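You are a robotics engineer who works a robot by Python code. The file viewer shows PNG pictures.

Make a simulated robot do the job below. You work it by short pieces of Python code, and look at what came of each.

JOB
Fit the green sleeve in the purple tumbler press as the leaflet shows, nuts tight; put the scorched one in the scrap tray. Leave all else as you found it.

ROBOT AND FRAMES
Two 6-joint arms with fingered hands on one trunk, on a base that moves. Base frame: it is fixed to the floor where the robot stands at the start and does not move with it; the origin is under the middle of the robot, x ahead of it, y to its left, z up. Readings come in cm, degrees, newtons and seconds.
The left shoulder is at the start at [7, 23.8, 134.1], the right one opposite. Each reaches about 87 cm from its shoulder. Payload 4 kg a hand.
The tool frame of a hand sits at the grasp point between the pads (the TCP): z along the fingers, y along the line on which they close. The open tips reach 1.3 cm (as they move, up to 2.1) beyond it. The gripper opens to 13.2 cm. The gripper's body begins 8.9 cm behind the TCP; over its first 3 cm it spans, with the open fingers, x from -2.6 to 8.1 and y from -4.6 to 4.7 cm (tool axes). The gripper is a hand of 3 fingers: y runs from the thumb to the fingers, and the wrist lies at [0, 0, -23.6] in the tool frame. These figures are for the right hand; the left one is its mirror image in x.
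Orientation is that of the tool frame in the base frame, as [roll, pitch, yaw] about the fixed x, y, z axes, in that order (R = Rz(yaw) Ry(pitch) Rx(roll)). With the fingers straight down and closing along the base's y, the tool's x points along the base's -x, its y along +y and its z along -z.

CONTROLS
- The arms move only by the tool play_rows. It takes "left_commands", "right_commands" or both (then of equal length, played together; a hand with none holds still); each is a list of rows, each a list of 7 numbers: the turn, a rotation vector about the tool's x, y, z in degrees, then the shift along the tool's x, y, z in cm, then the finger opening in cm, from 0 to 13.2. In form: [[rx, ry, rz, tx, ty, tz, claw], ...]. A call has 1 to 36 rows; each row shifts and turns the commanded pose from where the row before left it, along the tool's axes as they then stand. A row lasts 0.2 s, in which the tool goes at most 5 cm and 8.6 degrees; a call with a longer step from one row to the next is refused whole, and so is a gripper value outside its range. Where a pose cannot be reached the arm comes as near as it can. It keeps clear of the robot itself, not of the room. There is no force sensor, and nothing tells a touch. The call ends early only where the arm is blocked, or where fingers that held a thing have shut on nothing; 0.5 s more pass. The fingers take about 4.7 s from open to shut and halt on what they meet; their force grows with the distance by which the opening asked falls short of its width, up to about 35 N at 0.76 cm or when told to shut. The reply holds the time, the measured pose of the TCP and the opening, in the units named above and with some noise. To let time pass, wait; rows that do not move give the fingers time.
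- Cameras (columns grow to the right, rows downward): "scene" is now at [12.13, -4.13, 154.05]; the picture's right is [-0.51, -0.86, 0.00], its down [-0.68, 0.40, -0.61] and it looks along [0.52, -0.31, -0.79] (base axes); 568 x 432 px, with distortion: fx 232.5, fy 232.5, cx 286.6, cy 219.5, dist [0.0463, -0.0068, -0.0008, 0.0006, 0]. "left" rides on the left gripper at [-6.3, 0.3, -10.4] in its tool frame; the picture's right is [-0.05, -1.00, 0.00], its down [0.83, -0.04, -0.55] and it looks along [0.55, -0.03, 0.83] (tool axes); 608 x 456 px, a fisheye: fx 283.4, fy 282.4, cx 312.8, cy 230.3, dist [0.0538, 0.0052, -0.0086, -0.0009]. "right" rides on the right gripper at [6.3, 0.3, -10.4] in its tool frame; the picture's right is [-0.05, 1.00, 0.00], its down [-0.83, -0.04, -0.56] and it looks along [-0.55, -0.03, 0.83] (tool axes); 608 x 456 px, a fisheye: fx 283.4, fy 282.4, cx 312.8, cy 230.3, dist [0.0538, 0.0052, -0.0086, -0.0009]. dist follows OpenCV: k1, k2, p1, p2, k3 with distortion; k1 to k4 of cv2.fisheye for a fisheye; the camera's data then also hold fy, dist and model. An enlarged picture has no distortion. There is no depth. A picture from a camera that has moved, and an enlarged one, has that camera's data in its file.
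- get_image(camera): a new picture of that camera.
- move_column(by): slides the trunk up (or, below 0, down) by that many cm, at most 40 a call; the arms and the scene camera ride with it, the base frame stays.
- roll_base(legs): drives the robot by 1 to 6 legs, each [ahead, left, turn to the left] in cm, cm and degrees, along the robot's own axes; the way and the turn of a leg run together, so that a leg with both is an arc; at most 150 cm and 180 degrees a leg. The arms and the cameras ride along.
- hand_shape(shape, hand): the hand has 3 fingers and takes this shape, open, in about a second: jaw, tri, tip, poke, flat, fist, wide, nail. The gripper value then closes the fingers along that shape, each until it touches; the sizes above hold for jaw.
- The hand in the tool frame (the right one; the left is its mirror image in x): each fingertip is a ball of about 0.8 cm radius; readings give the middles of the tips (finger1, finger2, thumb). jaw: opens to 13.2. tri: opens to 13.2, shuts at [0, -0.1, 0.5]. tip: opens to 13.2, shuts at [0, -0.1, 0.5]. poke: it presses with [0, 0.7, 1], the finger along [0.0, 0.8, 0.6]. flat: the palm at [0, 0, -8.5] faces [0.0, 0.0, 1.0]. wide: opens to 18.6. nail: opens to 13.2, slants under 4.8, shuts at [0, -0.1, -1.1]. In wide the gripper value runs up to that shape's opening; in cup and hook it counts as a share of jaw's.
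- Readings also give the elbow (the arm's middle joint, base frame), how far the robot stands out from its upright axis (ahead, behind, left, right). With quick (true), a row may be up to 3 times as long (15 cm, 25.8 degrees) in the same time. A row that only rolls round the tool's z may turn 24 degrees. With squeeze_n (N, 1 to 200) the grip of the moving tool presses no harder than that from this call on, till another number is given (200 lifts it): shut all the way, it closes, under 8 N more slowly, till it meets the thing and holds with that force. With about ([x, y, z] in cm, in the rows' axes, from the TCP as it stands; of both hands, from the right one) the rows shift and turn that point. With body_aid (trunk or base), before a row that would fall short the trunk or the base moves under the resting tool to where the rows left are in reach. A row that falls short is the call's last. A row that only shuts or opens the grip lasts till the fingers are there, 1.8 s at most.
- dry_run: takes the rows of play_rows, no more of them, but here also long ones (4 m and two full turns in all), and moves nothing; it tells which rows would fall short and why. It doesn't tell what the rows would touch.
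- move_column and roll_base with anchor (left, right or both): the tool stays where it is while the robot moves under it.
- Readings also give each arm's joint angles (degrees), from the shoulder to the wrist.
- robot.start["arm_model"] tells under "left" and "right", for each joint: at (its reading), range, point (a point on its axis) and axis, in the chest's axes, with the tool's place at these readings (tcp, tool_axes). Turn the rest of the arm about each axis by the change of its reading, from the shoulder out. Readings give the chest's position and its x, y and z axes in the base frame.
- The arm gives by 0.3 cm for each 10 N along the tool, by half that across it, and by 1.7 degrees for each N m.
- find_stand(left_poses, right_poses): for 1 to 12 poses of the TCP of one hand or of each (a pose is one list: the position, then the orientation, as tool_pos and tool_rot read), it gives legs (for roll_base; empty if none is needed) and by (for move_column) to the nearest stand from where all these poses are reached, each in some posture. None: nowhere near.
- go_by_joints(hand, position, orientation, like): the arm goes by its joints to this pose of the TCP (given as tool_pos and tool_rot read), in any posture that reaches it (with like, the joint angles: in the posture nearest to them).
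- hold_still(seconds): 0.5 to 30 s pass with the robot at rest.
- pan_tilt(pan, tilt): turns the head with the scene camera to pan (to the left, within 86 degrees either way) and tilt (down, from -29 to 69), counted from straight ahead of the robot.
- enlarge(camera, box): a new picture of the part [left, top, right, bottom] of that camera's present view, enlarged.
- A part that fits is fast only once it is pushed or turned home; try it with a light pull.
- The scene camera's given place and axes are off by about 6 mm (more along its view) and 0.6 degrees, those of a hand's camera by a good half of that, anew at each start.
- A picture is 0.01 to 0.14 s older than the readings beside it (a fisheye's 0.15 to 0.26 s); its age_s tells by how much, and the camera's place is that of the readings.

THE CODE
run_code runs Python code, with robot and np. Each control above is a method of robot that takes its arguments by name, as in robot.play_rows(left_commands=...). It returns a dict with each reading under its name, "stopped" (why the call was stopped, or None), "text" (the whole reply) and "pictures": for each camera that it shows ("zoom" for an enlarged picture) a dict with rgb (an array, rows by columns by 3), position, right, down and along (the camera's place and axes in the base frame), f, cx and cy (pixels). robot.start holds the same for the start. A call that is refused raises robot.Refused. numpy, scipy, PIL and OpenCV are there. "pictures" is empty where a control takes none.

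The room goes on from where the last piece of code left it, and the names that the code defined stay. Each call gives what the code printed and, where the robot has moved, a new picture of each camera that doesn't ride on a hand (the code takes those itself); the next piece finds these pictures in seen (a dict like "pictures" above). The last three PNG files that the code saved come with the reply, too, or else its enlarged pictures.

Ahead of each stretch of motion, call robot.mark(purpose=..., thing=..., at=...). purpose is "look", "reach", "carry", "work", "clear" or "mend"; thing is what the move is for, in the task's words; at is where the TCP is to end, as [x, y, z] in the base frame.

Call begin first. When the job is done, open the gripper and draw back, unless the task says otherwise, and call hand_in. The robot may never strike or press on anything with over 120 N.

Request:
begin()

```text
The code runs in /workdir/runs/start0.
t: 0.0
left_tool_pos: [65.64, 23.66, 100.8]
left_tool_rot: [179.9, -0.2, -179.9]
left_opening: 13.2
left_shape: jaw
left_fingertips: [[-1.23, 7.4, 0.51], [1.15, 7.46, 0.49], [0.02, -7.54, 0.47]]
left_joint angles: [53.3, 0.0, 0.0, 55.3, 0.0, -108.5, 90.0]
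left_elbow: [34.61, 23.93, 117.35]
right_tool_pos: [33.61, -35.91, 100.74]
right_tool_rot: [-180.0, -0.1, 179.9]
right_opening: 13.19
right_shape: jaw
right_fingertips: [[1.22, 7.4, 0.55], [-1.25, 7.37, 0.53], [0.05, -7.49, 0.39]]
right_joint angles: [-12.8, 74.0, 0.0, 133.6, 69.6, -91.3, -48.4]
right_elbow: [8.11, -54.79, 124.67]
trunk travel left (down, up): [-78.6, 15.4]
robot x, y, heading: [0.1, -0.07, 0.2]
stands out: [74.4, 23.5, 32.0, 62.4]
chest position: [0.38, -0.17, 134.04]
chest axes: [[1.0, 0.0, -0.0026], [0.0, 1.0, 0.0009], [0.0026, -0.0009, 1.0]]
head pan, tilt: [-30.6, 52.4]
at 0 s; pictures: scene
```

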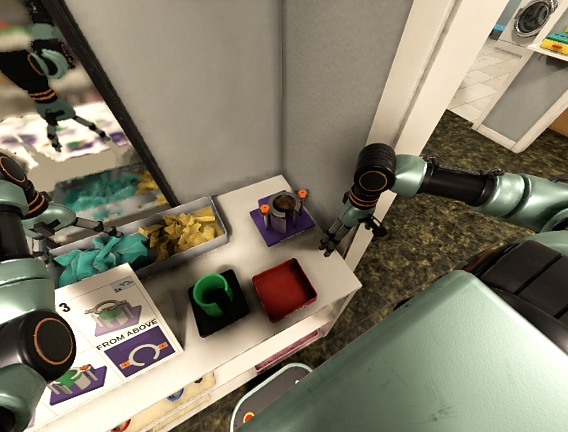

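```python
from PIL import Image
import json
def save(p,name,scale=1):
    im=Image.fromarray(np.asarray(p['rgb']).astype('uint8'))
    if scale!=1: im=im.resize((int(im.width*scale),int(im.height*scale)),Image.LANCZOS)
    im.save(name)
print(robot.start.keys())
print(robot.start['arm_model'])
p=robot.start['pictures']['scene']
print({k:v for k,v in p.items() if k!='rgb'})
z=robot.enlarge(camera='scene',box=[240,175,330,255]); save(z['pictures']['zoom'],'a.png')
print({k:v for k,v in z['pictures']['zoom'].items() if k!='rgb'}, z['pictures']['zoom']['rgb'].shape)
z=robot.enlarge(camera='scene',box=[20,255,200,432]); save(z['pictures']['zoom'],'b.png')
z=robot.enlarge(camera='scene',box=[170,240,330,350]); save(z['pictures']['zoom'],'c.png')
```

```text
dict_keys(['stopped', 'text', 't', 'left_tool_pos', 'left_tool_rot', 'left_opening', 'left_shape', 'left_fingertips', 'left_joint angles', 'left_elbow', 'right_tool_pos', 'right_tool_rot', 'right_opening', 'right_shape', 'right_fingertips', 'right_joint angles', 'right_elbow', 'trunk travel left (down, up)', 'robot x, y, heading', 'stands out', 'chest position', 'chest axes', 'head pan, tilt', 'pictures', 'arm_model'])
{'left': {'at': [53.3, 0.02, 0.0, 55.29, 0.02, -108.5, 90.03], 'range': [[-66.0, 170.0], [-23.0, 147.0], [0.0, 0.0], [2.0, 144.0], [-164.0, 164.0], [-115.0, 115.0], [-172.0, 172.0]], 'point': [[6.65, 16.91, 0.05], [6.65, 23.89, 0.04], [14.38, 23.88, -5.69], [34.18, 23.88, -16.65], [44.71, 23.88, -16.24], [65.02, 23.89, -9.35], [65.04, 23.89, -14.85]], 'axis': [[0.0, -1.0, 0.0009], [0.5956, 0.0007, 0.8033], [0.0, 0.0, 0.0], [0.0002, -1.0, 0.0007], [-0.947, -0.0005, -0.3212], [0.0001, -1.0, 0.0011], [-0.0041, 0.0011, 1.0]], 'slides': [False, False, False, False, False, False, False], 'tcp': [65.12, 23.87, -32.98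], 'tool_axes': [[-1.0, -0.0006, -0.0041], [-0.0006, 1.0, -0.0011], [0.0041, -0.0011, -1.0]]}, 'right': {'at': [-12.84, 74.04, 0.0, 133.63, 69.62, -91.32, -48.43], 'range': [[-66.0, 170.0], [-23.0, 147.0], [0.0, 0.0], [2.0, 144.0], [-164.0, 164.0], [-115.0, 115.0], [-172.0, 172.0]], 'point': [[6.65, -16.67, 0.08], [6.65, -23.65, 0.08], [6.07, -32.9, -2.49], [7.64, -54.48, -9.14], [17.07, -49.86, -9.92], [33.11, -35.63, -9.38], [33.13, -35.64, -14.88]], 'axis': [[0.0, -1.0, 0.0009], [-0.9756, 0.0002, 0.2197], [0.0, 0.0, 0.0], [0.2113, -0.2741, 0.9382], [0.7479, 0.6634, 0.0254], [0.6635, -0.7481, 0.0033], [0.0039, -0.001, -1.0]], 'slides': [False, False, False, False, False, False, False], 'tcp': [33.2, -35.65, -33.01], 'tool_axes': [[-1.0, 0.0, -0.0039], [0.0, 1.0, -0.001], [0.0039, -0.001, -1.0]]}}
{'position': array([ 12.13,  -4.13, 154.05]), 'right': array([-5.096e-01, -8.604e-01,  6.000e-04]), 'down': array([-0.6832,  0.4043, -0.6081]), 'along': array([ 0.523 , -0.3103, -0.7938]), 'f': 232.5, 'cx': 286.6, 'cy': 219.5, 'fy': 232.5, 'dist': array([ 0.0463, -0.0068, -0.0008,  0.0006,  0.    ]), 'model': 'radial', 'age_s': 0.08}
{'position': array([ 12.13,  -4.13, 154.05]), 'right': array([-5.096e-01, -8.604e-01,  6.000e-04]), 'down': array([-0.6832,  0.4043, -0.6081]), 'along': array([ 0.523 , -0.3103, -0.7938]), 'f': 1262.8, 'cx': 292.6, 'cy': 241.1, 'age_s': 0.08} (434, 568, 3)
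at 0 s; pictures: a.png, b.png, c.png
```

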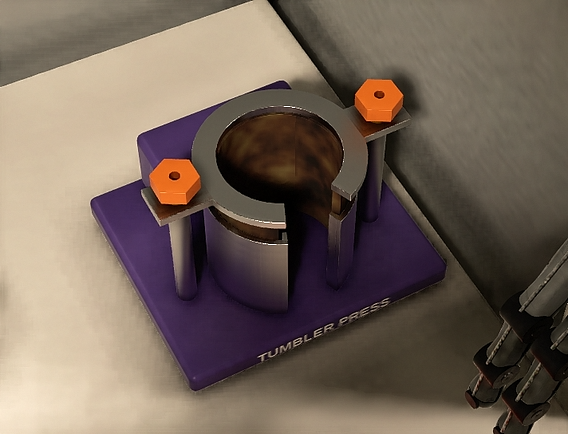

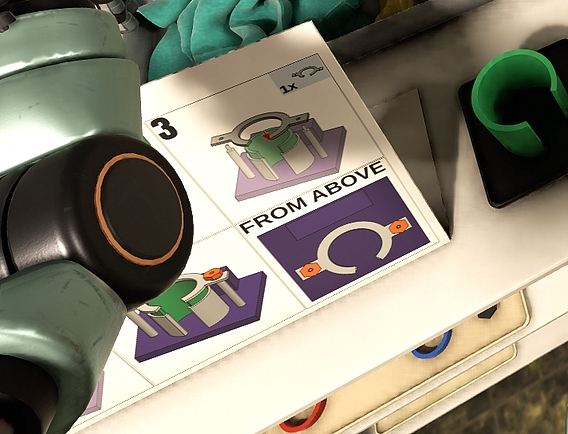

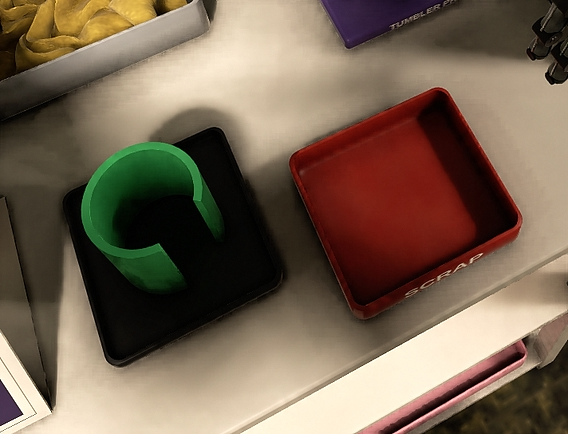

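```python
S0=robot.start['pictures']['scene']
L0=robot.get_image(camera='left')['pictures']['left']; save(L0,'a.png',1.5)
R0=robot.get_image(camera='right')['pictures']['right']; save(R0,'b.png',1.5)
save(S0,'c.png',2)
for p in (L0,R0): print({k:v for k,v in p.items() if k!='rgb'})
```

```text
{'position': array([ 72.18,  24.01, 111.02]), 'right': array([ 5.280e-02, -9.986e-01,  2.000e-04]), 'down': array([-0.83  , -0.0438,  0.556 ]), 'along': array([-0.5553, -0.0295, -0.8312]), 'f': 283.4, 'cx': 312.8, 'cy': 230.3, 'fy': 282.4, 'dist': array([ 0.0538,  0.0052, -0.0086, -0.0009]), 'model': 'fisheye', 'age_s': 0.235}
{'position': array([ 27.42, -35.44, 111.13]), 'right': array([5.220e-02, 9.986e-01, 4.000e-04]), 'down': array([ 0.8314, -0.0438,  0.5539]), 'along': array([ 0.5532, -0.0286, -0.8326]), 'f': 283.4, 'cx': 312.8, 'cy': 230.3, 'fy': 282.4, 'dist': array([ 0.0538,  0.0052, -0.0086, -0.0009]), 'model': 'fisheye', 'age_s': 0.24}
at 0 s; pictures: a.png, b.png, c.png
```

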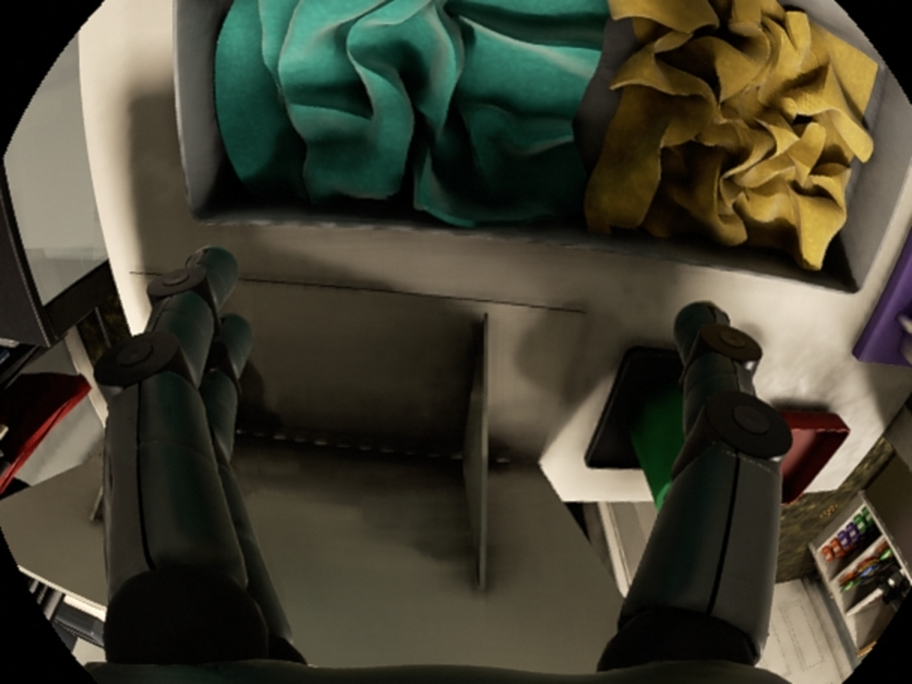

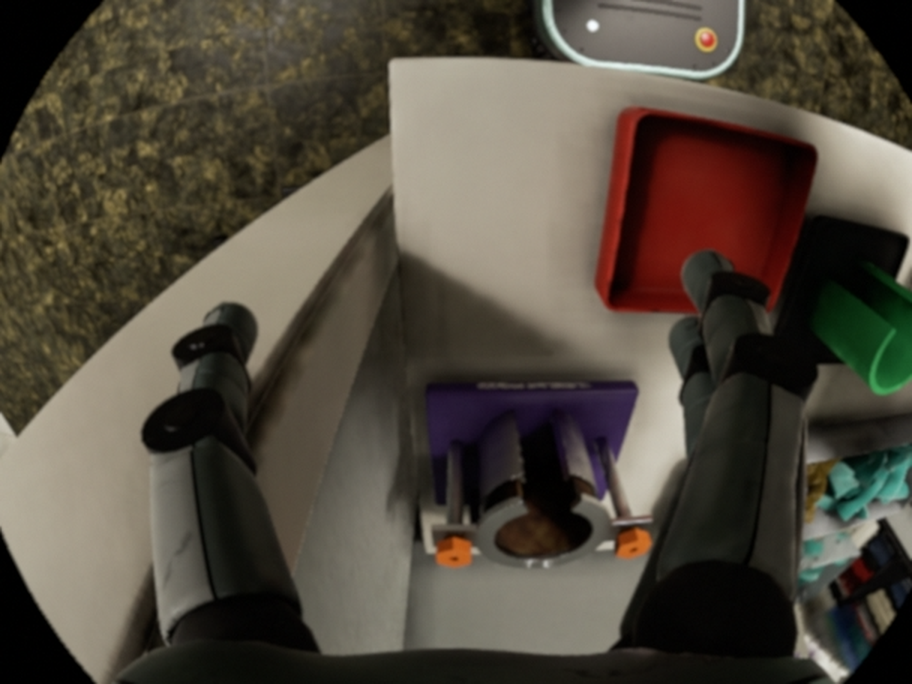

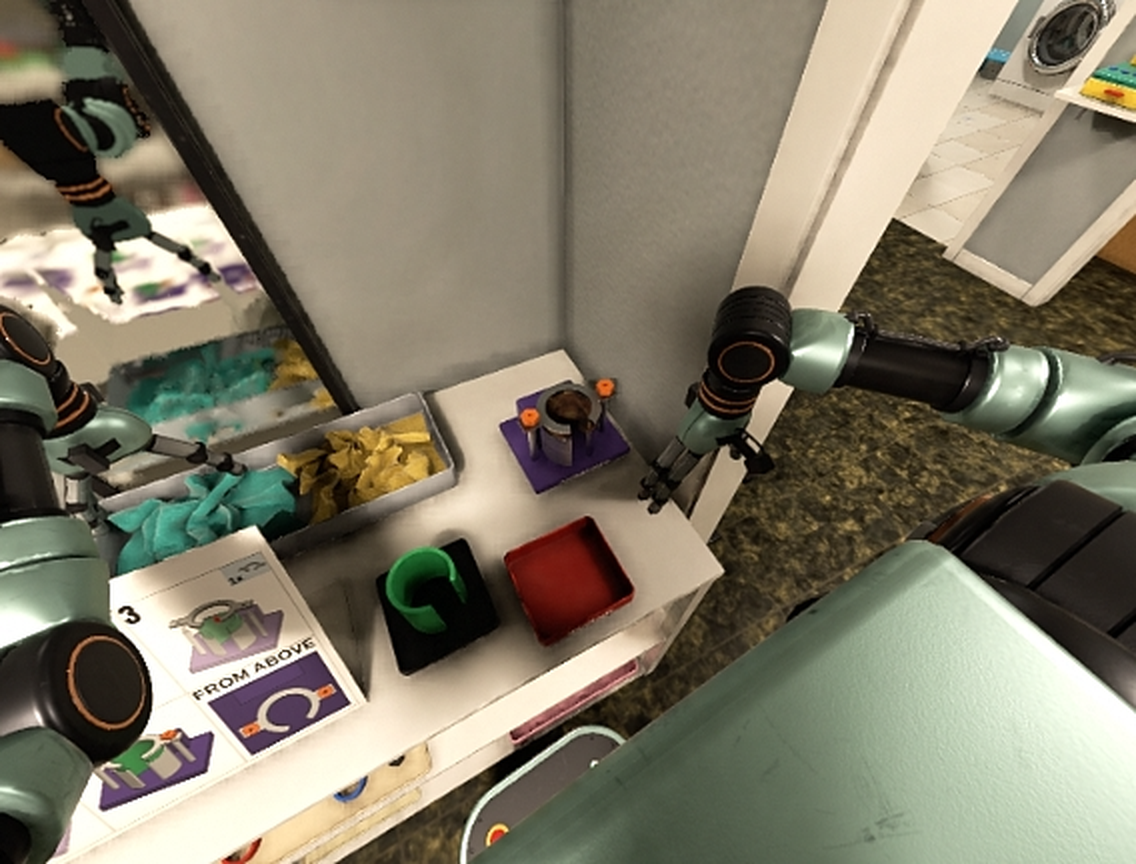

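```python
import cv2
from scipy.spatial.transform import Rotation as Rot
def ray(p,u,v):
    K=np.array([[p['f'],0,p['cx']],[0,p.get('fy',p['f']),p['cy']],[0,0,1.]])
    pt=np.array([[[u,v]]],float)
    m=p.get('model')
    if m=='fisheye': x,y=cv2.fisheye.undistortPoints(pt,K,np.array(p['dist'],float))[0,0]
    elif m=='radial': x,y=cv2.undistortPoints(pt,K,np.array(p['dist'],float))[0,0]
    else: x,y=(u-p['cx'])/p['f'],(v-p['cy'])/p.get('fy',p['f'])
    d=x*np.array(p['right'])+y*np.array(p['down'])+np.array(p['along'])
    return np.array(p['position'],float),d/np.linalg.norm(d)
def proj(p,P):
    P=np.atleast_2d(np.array(P,float))-p['position']
    c=np.stack([P@p['right'],P@p['down'],P@p['along']],1)
    K=np.array([[p['f'],0,p['cx']],[0,p.get('fy',p['f']),p['cy']],[0,0,1.]])
    m=p.get('model')
    if m=='fisheye': o=cv2.fisheye.projectPoints(c[None],np.zeros(3),np.zeros(3),K,np.array(p['dist'],float))[0][0]
    elif m=='radial': o=cv2.projectPoints(c,np.zeros(3),np.zeros(3),K,np.array(p['dist'],float))[0][:,0]
    else: o=np.stack([c[:,0]/c[:,2]*K[0,0]+K[0,2],c[:,1]/c[:,2]*K[1,1]+K[1,2]],1)
    return o
def onz(p,u,v,z):
    o,d=ray(p,u,v); return o+d*(z-o[2])/d[2]
def tri(*obs):
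    A=np.zeros((3,3));b=np.zeros(3);rs=[]
    for p,u,v in obs:
        o,d=ray(p,u,v);M=np.eye(3)-np.outer(d,d);A+=M;b+=M@o;rs.append((o,M))
    X=np.linalg.solve(A,b)
    return X.round(2),[round(float(np.linalg.norm(M@(X-o))),2) for o,M in rs]
np.set_printoptions(suppress=True,precision=2,linewidth=150)
print('table corner',tri((S0,723/2,570/2),(R0,391/1.5,59/1.5)))
print('nut L',tri((S0,529.5/2,414/2),(R0,634/1.5,548/1.5)))
print('nut R',tri((S0,605/2,384.5/2),(R0,454/1.5,557/1.5)))
print('base FL top',tri((S0,536/2,490/2),(R0,637/1.5,384/1.5)))
print('base FR top',tri((S0,629/2,446/2),(R0,427/1.5,385/1.5)))
print('tray',tri((S0,634/2,591/2),(R0,622/1.5,115/1.5)))
print('tray',tri((S0,590/2,516/2),(R0,608/1.5,308/1.5)))
z=robot.enlarge(camera='right',box=[265,240,455,395]); ZR0=z['pictures']['zoom']; save(ZR0,'a.png',1.5)
z=robot.enlarge(camera='scene',box=[245,180,320,250]); ZS0=z['pictures']['zoom']; save(ZS0,'b.png',2)
z=robot.enlarge(camera='scene',box=[60,265,180,380]); save(z['pictures']['zoom'],'c.png',2)
```

```text
table corner (array([ 24.89, -40.33,  80.47]), [0.21, 0.21])
nut L (array([ 59.45, -23.63,  94.5 ]), [0.2, 0.2])
nut R (array([ 59.  , -38.4 ,  94.31]), [0.14, 0.14])
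base FL top (array([ 53.24, -20.72,  80.93]), [0.39, 0.39])
base FR top (array([ 52.98, -41.07,  80.22]), [0.68, 0.68])
tray (array([ 29.05, -25.3 ,  81.95]), [0.14, 0.14])
tray (array([ 42.89, -25.72,  83.64]), [0.06, 0.06])
at 0 s; pictures: a.png, b.png, c.png
```

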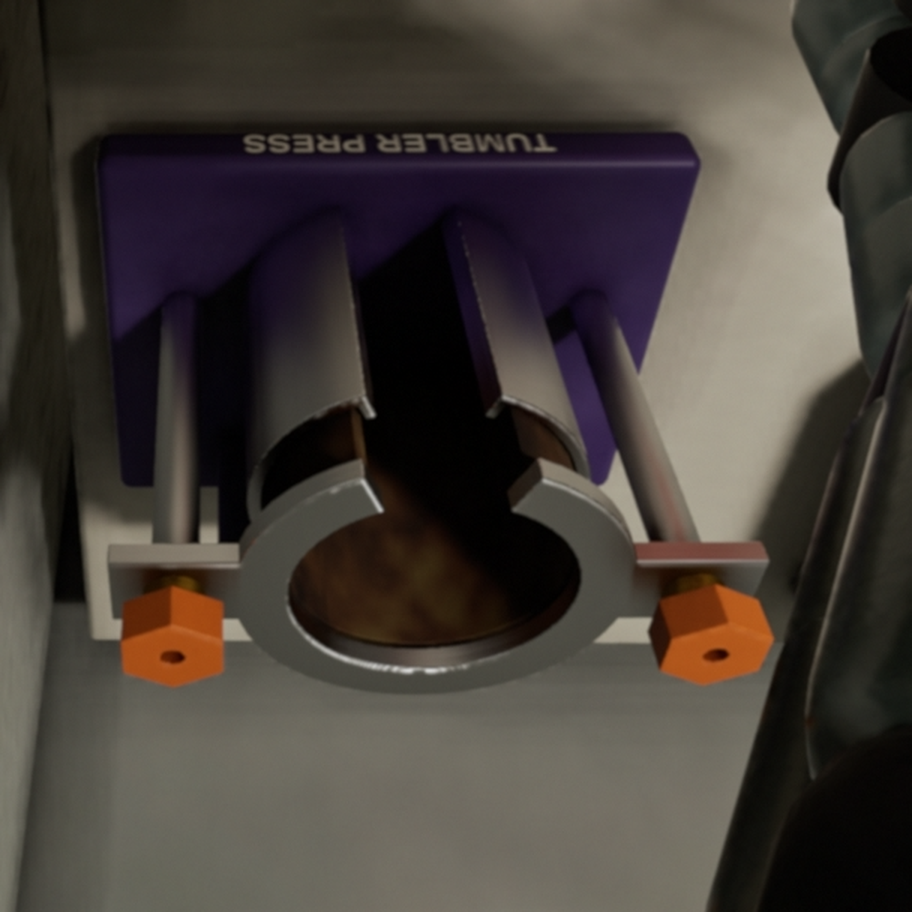

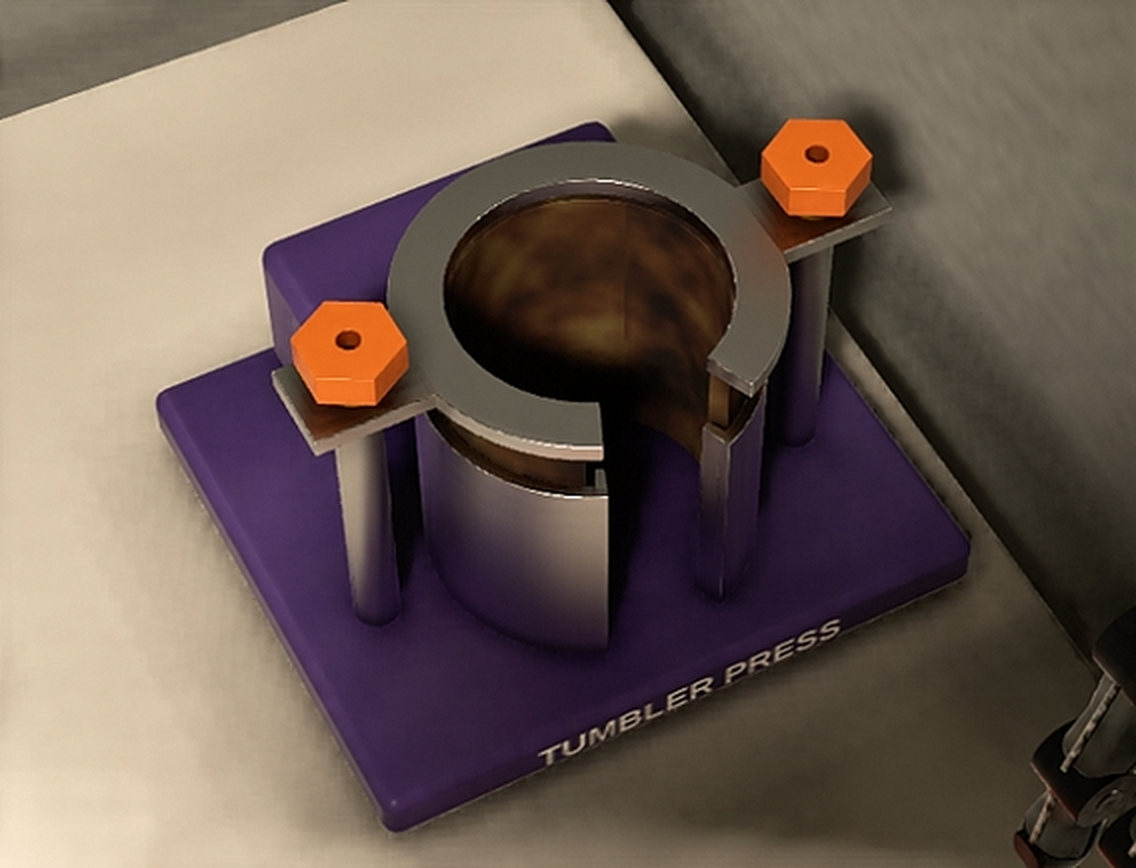

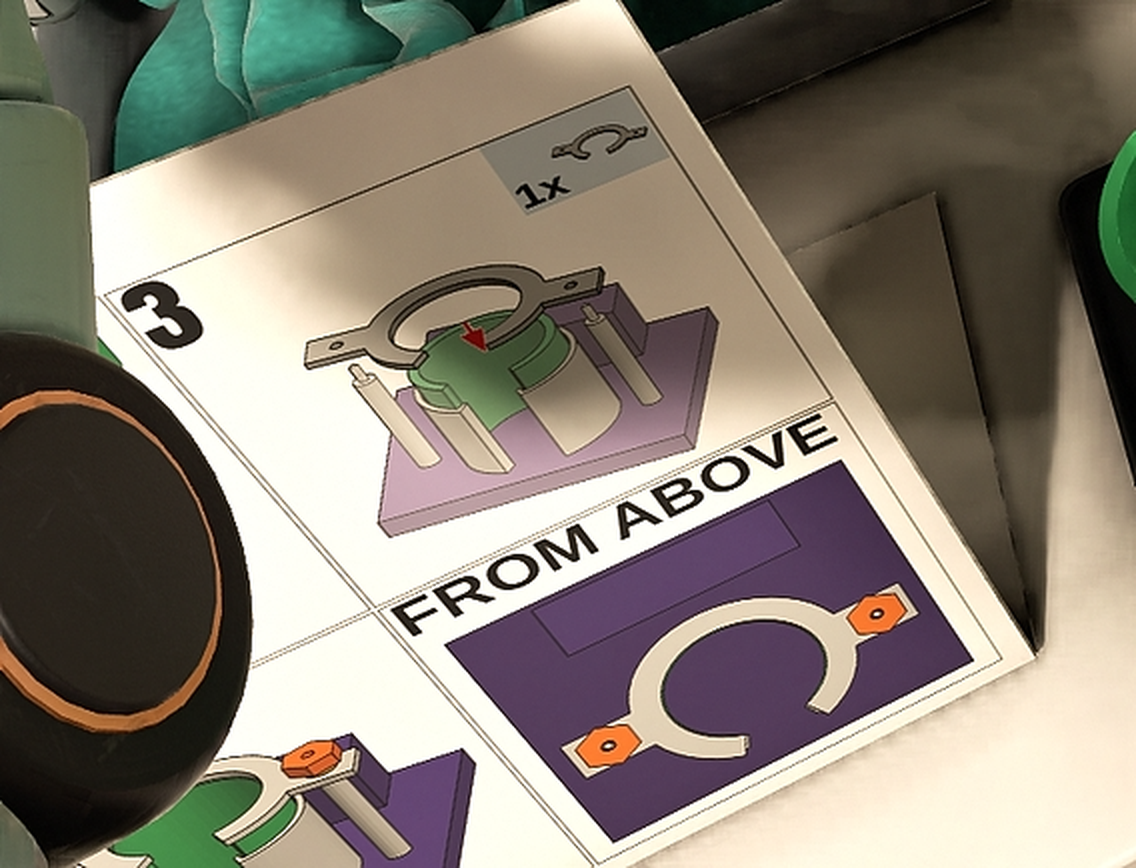

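```python
robot.mark(purpose='look',thing='leaflet',at=[65.6,23.7,100.8])
r=robot.pan_tilt(pan=30,tilt=55); print(r['text'])
```

```text
t: 1.7
left_tool_pos: [65.6, 23.67, 100.8]
left_tool_rot: [179.8, -0.2, -179.9]
left_opening: 13.2
left_shape: jaw
left_fingertips: [[-1.23, 7.4, 0.51], [1.15, 7.46, 0.49], [0.02, -7.54, 0.47]]
left_joint angles: [53.3, 0.0, 0.0, 55.3, 0.0, -108.6, 90.0]
left_elbow: [34.61, 23.93, 117.35]
right_tool_pos: [33.59, -35.91, 100.71]
right_tool_rot: [179.9, -0.1, 179.9]
right_opening: 13.19
right_shape: jaw
right_fingertips: [[1.22, 7.4, 0.55], [-1.25, 7.37, 0.53], [0.05, -7.49, 0.39]]
right_joint angles: [-12.9, 74.1, 0.0, 133.6, 69.7, -91.3, -48.5]
right_elbow: [8.11, -54.79, 124.67]
trunk travel left (down, up): [-78.6, 15.4]
robot x, y, heading: [0.1, -0.07, 0.2]
stands out: [74.4, 23.5, 32.0, 62.4]
chest position: [0.38, -0.17, 134.04]
chest axes: [[1.0, 0.0, -0.0026], [0.0, 1.0, 0.0009], [0.0026, -0.0009, 1.0]]
head pan, tilt: [30.0, 54.9]
at 2 s; pictures: scene
```

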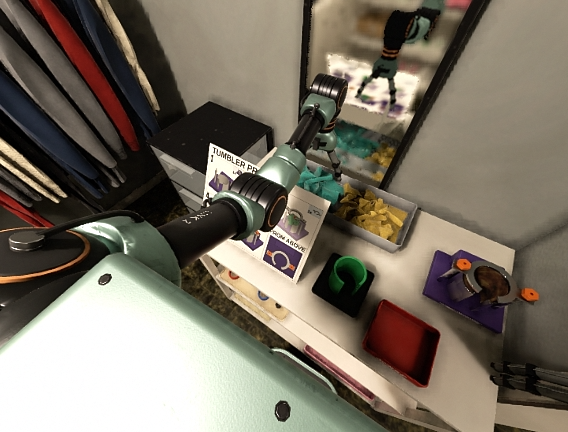

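```python
S1=seen['scene']; print({k:v for k,v in S1.items() if k!='rgb'})
save(S1,'a.png',2)
z=robot.enlarge(camera='scene',box=[410,230,550,345]); ZS1=z['pictures']['zoom']; save(ZS1,'b.png',2)
z=robot.enlarge(camera='scene',box=[190,130,350,295]); ZS1b=z['pictures']['zoom']; save(ZS1b,'c.png',2)
```

```text
{'position': array([ 11.94,   3.64, 153.72]), 'right': array([ 0.5 , -0.87, -0.  ]), 'down': array([-0.71, -0.41, -0.57]), 'along': array([ 0.5 ,  0.29, -0.82]), 'f': 232.5, 'cx': 286.6, 'cy': 219.5, 'fy': 232.5, 'dist': array([ 0.05, -0.01, -0.  ,  0.  ,  0.  ]), 'model': 'radial', 'age_s': 0.089}
at 2 s; pictures: a.png, b.png, c.png
```

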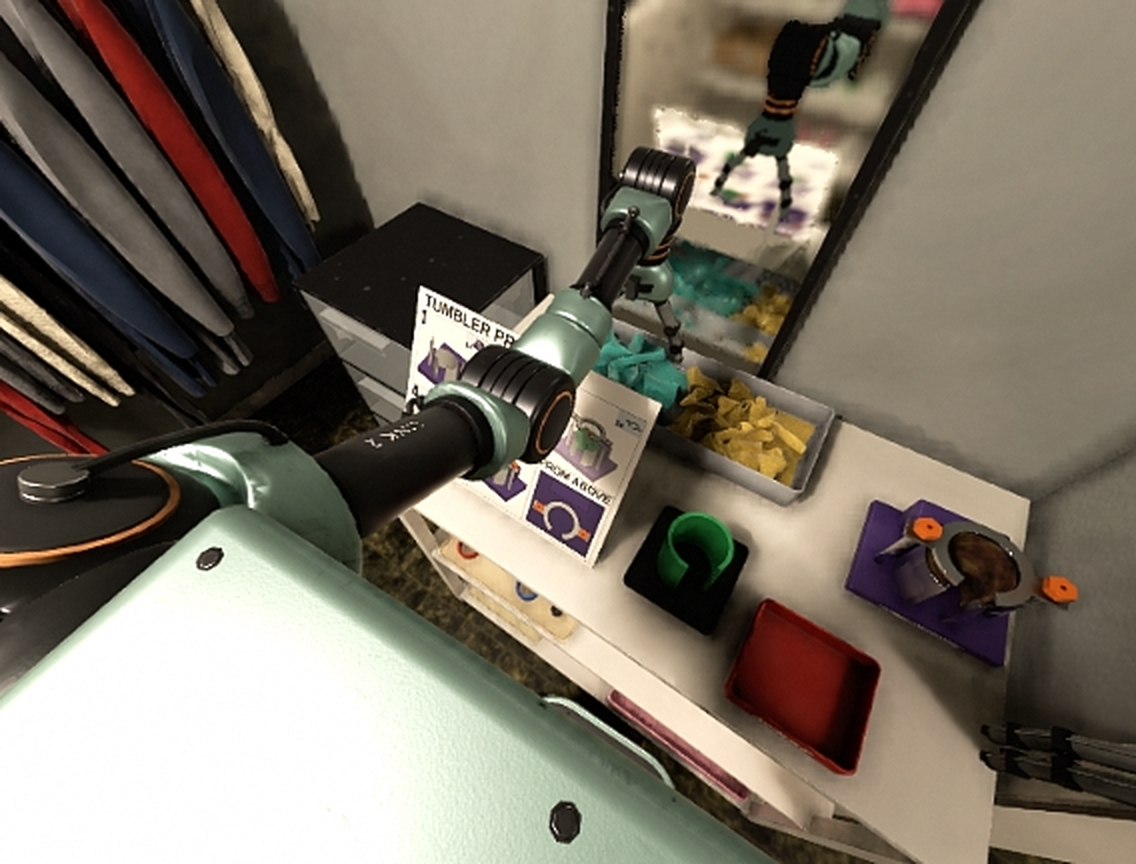

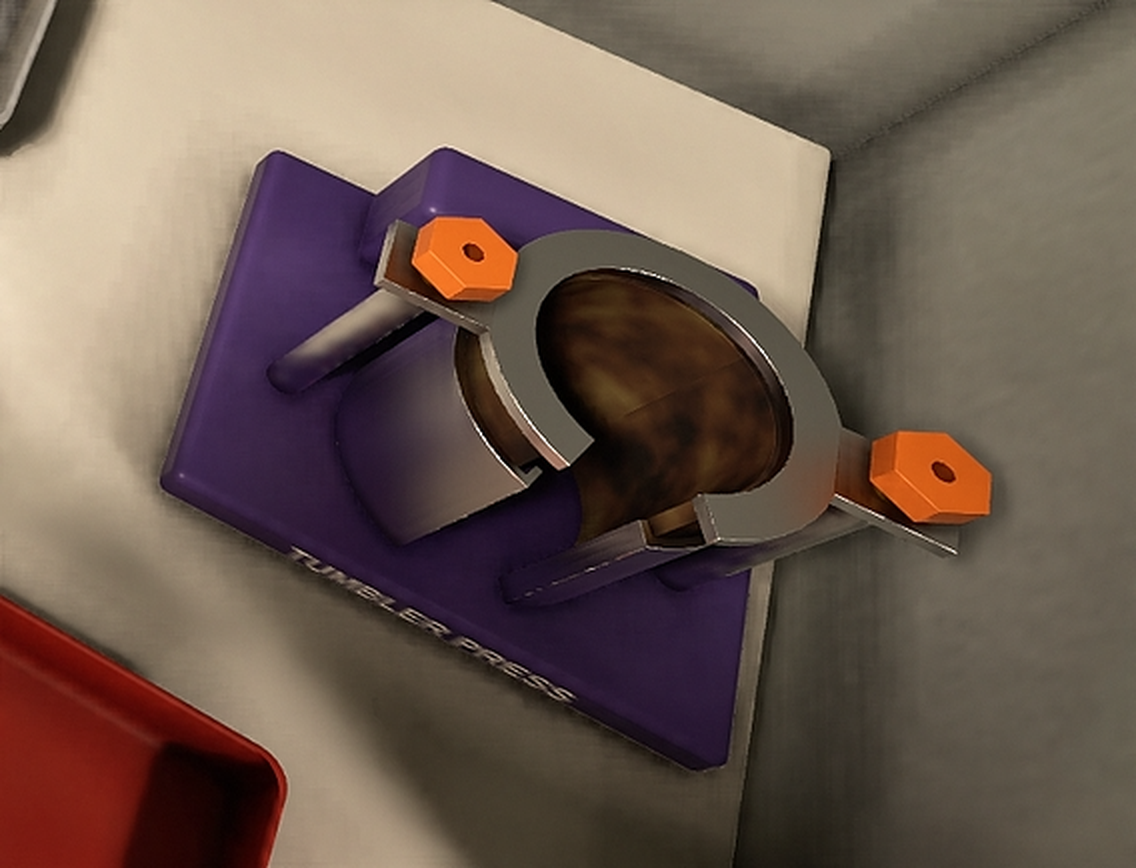

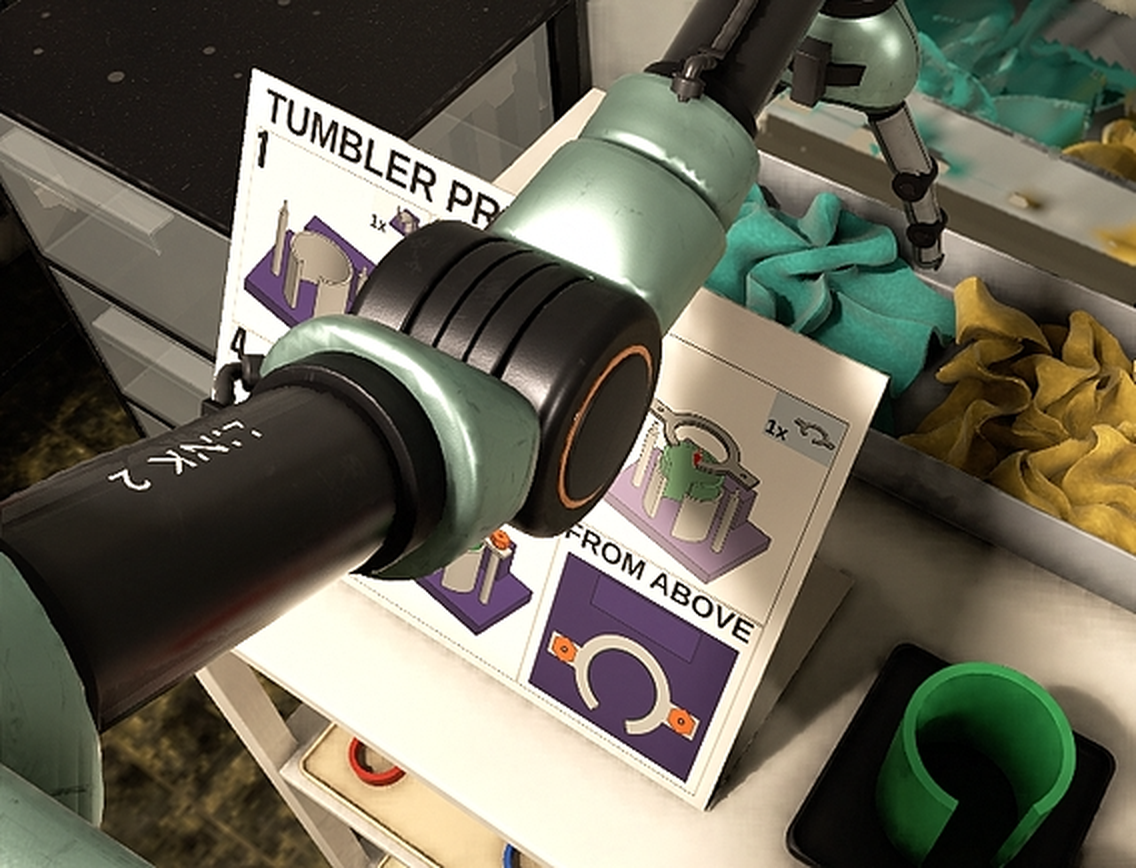

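```python
def T(*obs): # (pic, u, v, scale)
    return tri(*[(p,(u+.5)/s-.5,(v+.5)/s-.5) for p,u,v,s in obs])
def Z(p,u,v,s,z): return onz(p,(u+.5)/s-.5,(v+.5)/s-.5,z).round(2)
print('nutL hole',T((ZS0,348,340,2),(ZS1,473,252,2),(ZR0,716,655,1.5)))
print('nutR hole',T((ZS0,817,154,2),(ZS1,943,472,2),(ZR0,172,657,1.5)))
print('ring tip L inner top',T((ZS0,601,403,2),(ZS1,593,438,2),(ZR0,511,511,1.5)))
print('ring tip R inner top',T((ZS0,709,357,2),(ZS1,705,494,2),(ZR0,383,511,1.5)))
print('ear L front top',T((ZS0,314,444,2),(ZS1,386,280,2),(ZR0,768,561,1.5)))
print('ear R front top',T((ZS0,892,208,2),(ZS1,958,552,2),(ZR0,108,563,1.5)))
print('base FL',T((ZS0,393,803,2),(ZS1,178,480,2),(ZR0,695,163,1.5)))
print('base FR',T((ZS0,966,548,2),(ZS1,724,764,2),(ZR0,103,166,1.5)))
print('table back R',T((S0,561,349,2),(ZS1,830,150,2),(ZR0,92,638,1.5)))
print('table front R',T((S0,723,570,2),(R0,391,59,1.5)))
print('leaf TR',T((S0,256,526,2),(ZS1b,888,377,2),(L0,586,312,1.5)))
print('leaf TL',T((ZS1b,253,68,2),(L0,130,272,1.5)))
print('leaf BR',T((S0,365,703,2),(ZS1b,706,810,2),(L0,540,463,1.5)))
for z in (78,79,80):
  print(z,Z(S0,723,570,2,z),Z(R0,391,59,1.5,z),Z(S0,561,349,2,z),Z(ZS1,830,150,2,z),Z(ZR0,92,638,1.5,z))
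print('wall corner',T((S0,563,0,2),(R0,403,648,1.5)))
for p,u,v,s in [(S0,563,0,2),(S0,566,300,2),(S1,1130,450,2),(ZS1,1108,3,2),(R0,404,648,1.5),(ZR0,50,640,1.5),(ZR0,20,890,1.5)]:
    o,d=ray(p,u/s,v/s); print(o,[ (o+d*(x-o[0])/d[0]).round(1) for x in (80,83,86)])
```

```text
nutL hole (array([ 58.99, -23.76,  94.83]), [0.27, 0.25, 0.09])
nutR hole (array([ 58.34, -38.29,  94.8 ]), [0.25, 0.23, 0.08])
ring tip L inner top (array([ 55.  , -29.17,  93.  ]), [0.17, 0.15, 0.07])
ring tip R inner top (array([ 54.77, -32.54,  93.07]), [0.23, 0.21, 0.1])
ear L front top (array([ 57.64, -21.96,  93.04]), [0.32, 0.3, 0.09])
ear R front top (array([ 56.91, -40.01,  92.96]), [0.23, 0.2, 0.1])
base FL (array([ 52.84, -20.96,  81.95]), [0.29, 0.27, 0.03])
base FR (array([ 51.91, -40.45,  82.04]), [0.25, 0.2, 0.05])
table back R (array([ 85.69, -44.84,  79.17]), [0.59, 0.52, 0.07])
table front R (array([ 24.93, -40.28,  80.63]), [0.27, 0.27])
leaf TR (array([62.25, 17.4 , 92.9 ]), [1.43, 1.62, 0.28])
leaf TL (array([60.3 , 56.49, 93.02]), [9.97, 9.97])
leaf BR (array([36.11, 14.45, 80.19]), [0.54, 0.33, 0.24])
78 [ 25.59 -41.38  78.  ] [ 24.49 -40.88  78.  ] [ 87.49 -45.25  78.  ] [ 86.27 -45.78  78.  ] [ 87.71 -45.22  78.  ]
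79 [ 25.41 -40.89  79.  ] [ 24.58 -40.72  79.  ] [ 86.5  -44.71  79.  ] [ 85.29 -45.12  79.  ] [ 85.89 -44.92  79.  ]
80 [ 25.23 -40.4   80.  ] [ 24.67 -40.55  80.  ] [ 85.51 -44.17  80.  ] [ 84.3  -44.47  80.  ] [ 84.07 -44.63  80.  ]
wall corner (array([ 49.94, -34.03, 125.66]), [20.84, 20.84])
[ 12.13  -4.13 154.05] [array([ 80. , -42.9, 140. ]), array([ 83. , -44.6, 139.4]), array([ 86. , -46.3, 138.7])]
[ 12.13  -4.13 154.05] [array([ 80. , -42.7,  97.4]), array([ 83. , -44.4,  94.9]), array([ 86. , -46.1,  92.4])]
[ 11.94   3.64 153.72] [array([ 80. , -42.4,  99.5]), array([ 83. , -44.4,  97.1]), array([ 86. , -46.4,  94.7])]
[ 11.94   3.64 153.72] [array([ 80. , -42.3,  96.8]), array([ 83. , -44.4,  94.3]), array([ 86. , -46.4,  91.8])]
[ 27.42 -35.44 111.13] [array([ 80. , -45.8,  95.7]), array([ 83. , -46.4,  94.8]), array([ 86. , -47. ,  93.9])]
[ 27.42 -35.44 111.13] [array([ 80. , -45.9,  82.3]), array([ 83. , -46.5,  80.6]), array([ 86. , -47.1,  79. ])]
[ 27.42 -35.44 111.13] [array([ 80. , -45.9,  92.2]), array([ 83. , -46.5,  91.1]), array([ 86. , -47.1,  90. ])]
at 2 s; pictures: none, as the robot has not moved
```

```python
print('leaf TR',T((S0,256,526,2),(ZS1b,888,377,2)))
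for z in (95,98,101,104): print(Z(S0,256,526,2,z),Z(ZS1b,888,377,2,z),Z(ZS1b,253,68,2,z), Z(L0,540,463,1.5,z),Z(L0,586,312,1.5,z))
print('clothes bottom', [Z(S1,275,300,2,z) for z in (40,60,80)], [Z(S1,130,400,2,z) for z in (40,60,80)])
print('drawer', [Z(S1,543,258,2,z) for z in (60,70,80)], [Z(S1,297,285,2,z) for z in (60,70,80)])
def Rm(rpy): return Rot.from_euler('xyz',rpy,degrees=True)
ST={}
def upd(r):
    for k,v in r.items():
        if k not in('pictures','text'): ST[k]=v
    return r
upd(r)
CMD={'left':[np.array(ST['left_tool_pos'],float),Rm([180,0,180]),13.2],'right':[np.array(ST['right_tool_pos'],float),Rm([180,0,180]),13.2]}
def rows_to(p0,R0_,g0,way,step=4.0,ang=7.5):
    rows=[];p=np.array(p0,float);R=R0_;g=g0
    for w in way:
        p1=np.array(w[0],float);R1=w[1] if w[1] is not None else R;g1=w[2] if len(w)>2 and w[2] is not None else g
        st=w[3] if len(w)>3 else step
        rv=(R.inv()*R1).as_rotvec()
        n=max(1,int(np.ceil(max(np.linalg.norm(p1-p)/st,np.degrees(np.linalg.norm(rv))/ang)-1e-6)))
        pa,Ra=p,R
        for i in range(1,n+1):
            pb=p+(p1-p)*i/n;Rb=R*Rot.from_rotvec(rv*i/n)
            rows.append([*np.degrees((Ra.inv()*Rb).as_rotvec()),*Ra.inv().apply(pb-pa),g+(g1-g)*i/n])
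            pa,Ra=pb,Rb
        p,R,g=p1,R1,g1
    return [[round(float(x),4) for x in r_] for r_ in rows]
for tgt in ([52,52,112],[45,50,112],[40,48,112]):
    rows=rows_to(*CMD['left'],[([62,30,111],None),(tgt,None)])
    print(robot.dry_run(left_commands=rows)['text'])
```

```text
leaf TR (array([ 47.8 ,  12.27, 110.45]), [0.04, 0.04])
[60.37 18.07 95.  ] [60.67 15.36 95.  ] [64.47 69.2  95.  ] [53.53 18.94 95.  ] [63.54 18.41 95.  ]
[57.92 16.94 98.  ] [58.18 14.77 98.  ] [61.79 65.85 98.  ] [57.02 19.89 98.  ] [65.15 19.46 98.  ]
[ 55.47  15.81 101.  ] [ 55.69  14.17 101.  ] [ 59.1  62.5 101. ] [ 60.51  20.84 101.  ] [ 66.77  20.51 101.  ]
[ 53.02  14.69 104.  ] [ 53.2   13.57 104.  ] [ 56.42  59.15 104.  ] [ 64.01  21.79 104.  ] [ 68.39  21.56 104.  ]
clothes bottom [array([ 80.12, 170.53,  40.  ]), array([ 68.13, 141.18,  60.  ]), array([ 56.14, 111.83,  80.  ])] [array([ 25.52, 169.1 ,  40.  ]), array([ 23.13, 140.  ,  60.  ]), array([ 20.74, 110.9 ,  80.  ])]
drawer [array([127.77,  82.59,  60.  ]), array([115.41,  74.16,  70.  ]), array([103.05,  65.74,  80.  ])] [array([ 76.52, 141.24,  60.  ]), array([ 69.63, 126.56,  70.  ]), array([ 62.74, 111.87,  80.  ])]
left hand would fall short: row 2, 3, 4, 5, 6, 7, 8, 9, 10, 11 (row 2: joint 5 at its end (1 is at the shoulder); short by 1.9 cm and 0.0 degrees; another posture of the arm reaches the last pose; with body_aid the robot looks for a place from which the rows are in reach)
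left fingertips at the last pose, as now bent (base frame): [[53.1, 59.5, 111.5], [50.7, 59.5, 111.5], [51.9, 44.6, 111.6]]
left hand would fall short: row 2, 3, 4, 5, 6, 7, 8, 9, 10, 11 (row 2: joint 5 at its end (1 is at the shoulder); short by 1.9 cm and 0.0 degrees; another posture of the arm reaches the last pose; with body_aid the robot looks for a place from which the rows are in reach)
left fingertips at the last pose, as now bent (base frame): [[46.1, 57.5, 111.5], [43.7, 57.5, 111.5], [44.9, 42.6, 111.6]]
left hand would fall short: row 2, 3, 4, 5, 6, 7, 8, 9, 10, 11, 12 (row 2: joint 5 at its end (1 is at the shoulder); short by 1.9 cm and 0.0 degrees; the last pose is in reach with the trunk moved by -5.0 cm; with body_aid the robot looks for a place from which the rows are in reach)
left fingertips at the last pose, as now bent (base frame): [[41.1, 55.5, 111.5], [38.7, 55.5, 111.5], [39.9, 40.6, 111.6]]
at 2 s; pictures: scene
```

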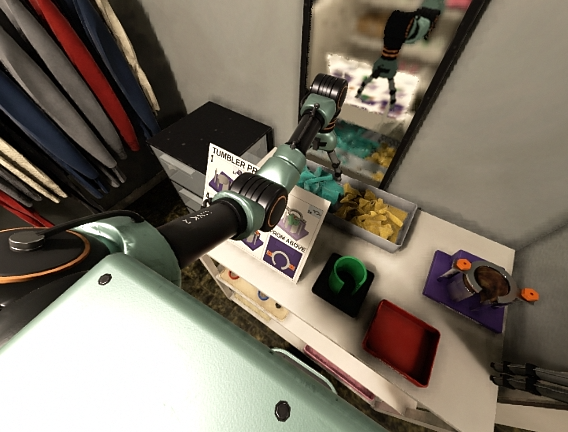

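```python
from scipy.optimize import least_squares
AM=robot.start['arm_model']
def fk(hand,q):
    m=AM[hand];R=Rot.identity();t=np.zeros(3);pts=[]
    for i in range(7):
        a=np.array(m['axis'][i]);p=np.array(m['point'][i])
        pts.append(R.apply(p)+t)
        if np.linalg.norm(a)<.5: continue
        Ri=Rot.from_rotvec(a/np.linalg.norm(a)*np.radians(q[i]-m['at'][i]))
        t=t+R.apply(p-Ri.apply(p));R=R*Ri
    C=np.array(ST['chest axes']).T;c=np.array(ST['chest position'])
    tcp=C@(R.apply(m['tcp'])+t)+c
    Rt=Rot.from_matrix(C@R.as_matrix()@np.array(m['tool_axes']).T)
    return tcp,Rt,np.array(pts)@C.T+c
def ik(hand,p,R,q0):
    m=AM[hand];idx=[0,1,3,4,5,6];rg=np.array(m['range'])[idx]
    def f(x):
        q=np.zeros(7);q[idx]=x;t,Rt,_=fk(hand,q)
        return np.r_[t-p,np.degrees((Rt*R.inv()).as_rotvec())*.5]
    s=least_squares(f,np.clip(np.array(q0,float)[idx],rg[:,0]+.01,rg[:,1]-.01),bounds=(rg[:,0],rg[:,1]))
    q=np.zeros(7);q[idx]=s.x;return q,np.linalg.norm(s.fun)
print(fk('left',ST['left_joint angles'])[0],fk('right',ST['right_joint angles'])[0])
def segd(a,b,c,d):
    A=a+(b-a)*np.linspace(0,1,30)[:,None];B=c+(d-c)*np.linspace(0,1,60)[:,None]
    return np.min(np.linalg.norm(A[:,None]-B[None],axis=2))
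cam=S1['position'];TL=np.array([54,57,106.]);BL=np.array([39,58,80.]);TRr=np.array([51,13,106.])
q0=np.array(ST['left_joint angles'])
for q in ([70,50,0,70,0,-108,90],[60,60,0,80,0,-108,90],[53,70,0,90,0,-108,90],[75,40,0,55,0,-108,90],[70,60,0,55,0,-108,90]):
    t,R,P=fk('left',q)
    sight=min(segd(a,b,cam,c) for a,b in ((P[2],P[3]),(P[3],P[5]),(P[5],t)) for c in (TL,BL,(TL+BL)/2,(TL+TRr)/2))
    cl=[];mx=[]
    for s in np.linspace(0,1,12):
        t_,R_,P_=fk('left',q0+(np.array(q)-q0)*s)
        cl.append(min(segd(a,b,TL,TRr) for a,b in ((P_[3],P_[5]),(P_[5],t_))));mx.append(t_[0])
    print(q,t,P[3],P[5],round(sight,1),np.round(min(cl),1),max(mx))
```

```text
[ 65.38  23.71 100.92] [ 33.45 -35.8  100.89]
[70, 50, 0, 70, 0, -108, 90] [ 51.7   72.96 135.99] [ 27.42  48.27 129.84] [ 45.43  58.69 153.75] 12.7 13.6 67.20727572248286
[60, 60, 0, 80, 0, -108, 90] [ 44.82  76.84 138.19] [ 22.41  51.48 128.66] [ 41.34  58.77 153.01] 14.4 12.6 66.27785536295275
[53, 70, 0, 90, 0, -108, 90] [ 39.14  77.77 144.  ] [ 17.59  53.84 129.87] [ 37.4   56.65 154.45] 16.0 11.2 65.91266105300238
[75, 40, 0, 55, 0, -108, 90] [ 58.62  66.67 128.8 ] [ 31.53  44.32 130.61] [ 52.98  57.52 149.85] 11.0 13.6 67.57216884680282
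[70, 60, 0, 55, 0, -108, 90] [ 41.25  81.59 130.4 ] [ 23.12  51.48 131.41] [ 41.03  69.27 150.57] 14.3 11.1 66.08055655928453
at 2 s; pictures: none, as the robot has not moved
```

```python
for q in ([55,40,0,55,20,-105,70],[58,38,0,55,15,-105,80],[60,35,0,55,10,-105,90],[55,45,0,60,25,-105,80],[60,40,0,55,20,-105,90]):
    t,R,P=fk('left',q)
    sight=min(segd(a,b,cam,c) for a,b in ((P[2],P[3]),(P[3],P[5]),(P[5],t)) for c in (TL,BL,(TL+BL)/2,(TL+TRr)/2))
    cl=[];mx=[]
    for s in np.linspace(0,1,12):
        t_,R_,P_=fk('left',q0+(np.array(q)-q0)*s)
        cl.append(min(segd(a,b,TL,TRr) for a,b in ((P_[3],P_[5]),(P_[5],t_))));mx.append(t_[0])
    print(q,t,R.as_euler('xyz',degrees=True),P[3],P[5],round(sight,1),np.round(min(cl),1),max(mx))
```

```text
[55, 40, 0, 55, 20, -105, 70] [ 58.6   60.59 109.94] [ 173.21    7.96 -175.17] [ 28.86  44.32 122.45] [ 55.6   57.53 133.18] 7.0 6.5 65.51747400144554
[58, 38, 0, 55, 15, -105, 80] [ 60.01  60.41 112.13] [ 172.05   10.95 -165.06] [ 30.04  43.45 123.23] [ 56.56  56.1  135.11] 9.0 8.7 65.82215163496981
[60, 35, 0, 55, 10, -105, 90] [ 61.5   59.19 113.27] [ 171.85   13.49 -155.67] [ 31.27  42.1  123.54] [ 57.91  53.88 136.02] 7.4 10.4 66.16430937792191
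[55, 45, 0, 60, 25, -105, 80] [ 57.99  63.06 114.49] [ 174.57   14.74 -165.31] [ 27.32  46.38 123.53] [ 52.77  59.37 137.23] 11.2 8.4 65.69735559022699
[60, 40, 0, 55, 20, -105, 90] [ 60.51  60.59 114.53] [ 178.53   14.32 -154.55] [ 29.79  44.32 124.39] [ 55.49  57.53 137.42] 10.4 10.4 66.09348808784513
at 2 s; pictures: none, as the robot has not moved
```

```python
def go(hand,way,step=4.0,ang=7.5,dry=False,show=True,**kw):
    rows=rows_to(*CMD[hand],way,step,ang)
    if dry:
        for i in range(0,len(rows),36):
            if i==0: print(len(rows),'rows:',robot.dry_run(**{hand+'_commands':rows[:36]})['text'])
        return
    for i in range(0,len(rows),36):
        r=upd(robot.play_rows(**{hand+'_commands':rows[i:i+36]},**kw))
        if r['stopped']: print('STOPPED',r['text']);break
    p,R,g=CMD[hand]
    for w in way:
        p=np.array(w[0],float);R=w[1] if w[1] is not None else R;g=w[2] if len(w)>2 and w[2] is not None else g
    CMD[hand]=[p,R,g]
    if show: rep(hand)
    return r
def rep(hand='right'):
    p,R,g=CMD[hand]
    print('t',ST['t'],hand,ST[hand+'_tool_pos'],ST[hand+'_tool_rot'],'open',ST[hand+'_opening'],'| err',np.array(ST[hand+'_tool_pos'])-p,np.degrees((Rm(ST[hand+'_tool_rot'])*R.inv()).as_rotvec()),'q',ST[hand+'_joint angles'])
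q1=np.array([62,40,0,55,20,-105,80.])
way=[]
for s in np.linspace(0,1,7)[1:]:
    q=q0+(q1-q0)*s;q[0]=q0[0]+(q1[0]-q0[0])*min(1,s*1.6)
    t,R,_=fk('left',q);way.append((t,R))
go('left',way,dry=True)
robot.mark(purpose='look',thing='leaflet',at=[float(x) for x in way[-1][0]])
r=go('left',way)
z=robot.enlarge(camera='scene',box=[185,130,345,295]); ZL=z['pictures']['zoom']; save(ZL,'a.png',2)
```

```text
12 rows: every row is in reach
left fingertips at the last pose, as now bent (base frame): [[60.2, 68.2, 116.7], [58.0, 67.6, 116.0], [63.2, 53.6, 115.6]]
t 5.3 left [61.21, 60.67, 116.19] [176.8, 15.8, -164.6] open 13.2 | err [ 0.05  0.08 -0.22] [-0.21 -0.08  0.05] q [61.5, 40.4, 0.0, 55.5, 20.8, -105.0, 80.3]
at 5 s; pictures: scene, a.png
```

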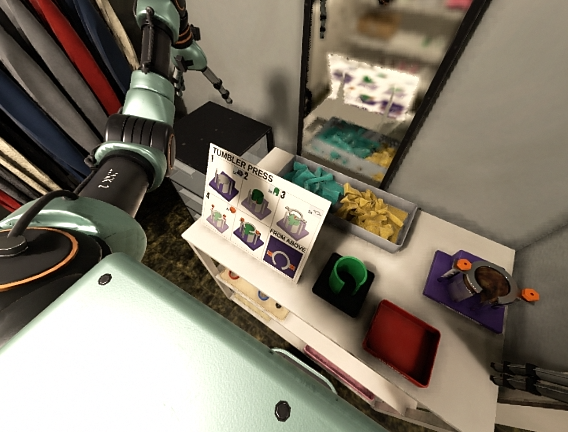

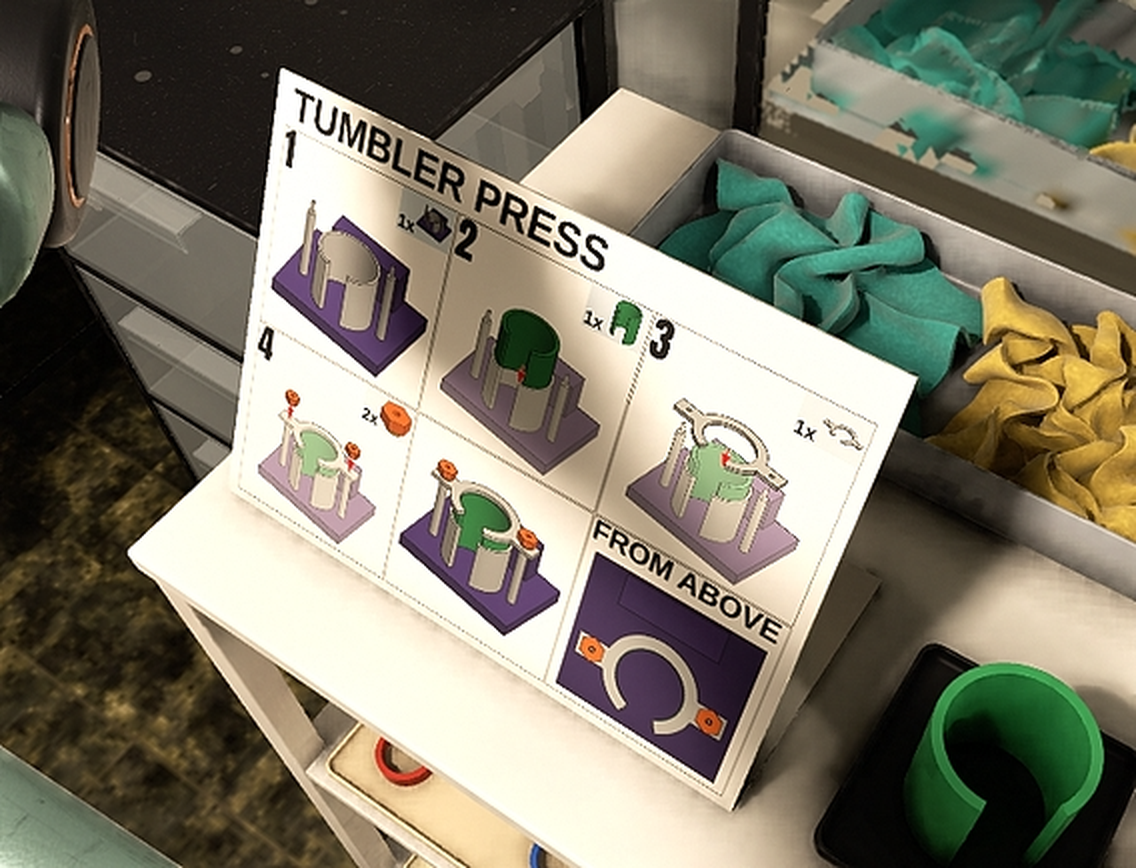

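```python
def zoom(cam,box,name=None,s=2):
    p=robot.enlarge(camera=cam,box=[int(round(b)) for b in box])['pictures']['zoom']
    if name: save(p,name,s)
    return p
zoom('scene',[203,150,290,220],'a.png')
zoom('scene',[198,190,285,258],'b.png')
ZG1=zoom('scene',[302,245,388,322],'c.png')
```

```text
at 5 s; pictures: a.png, b.png, c.png
```

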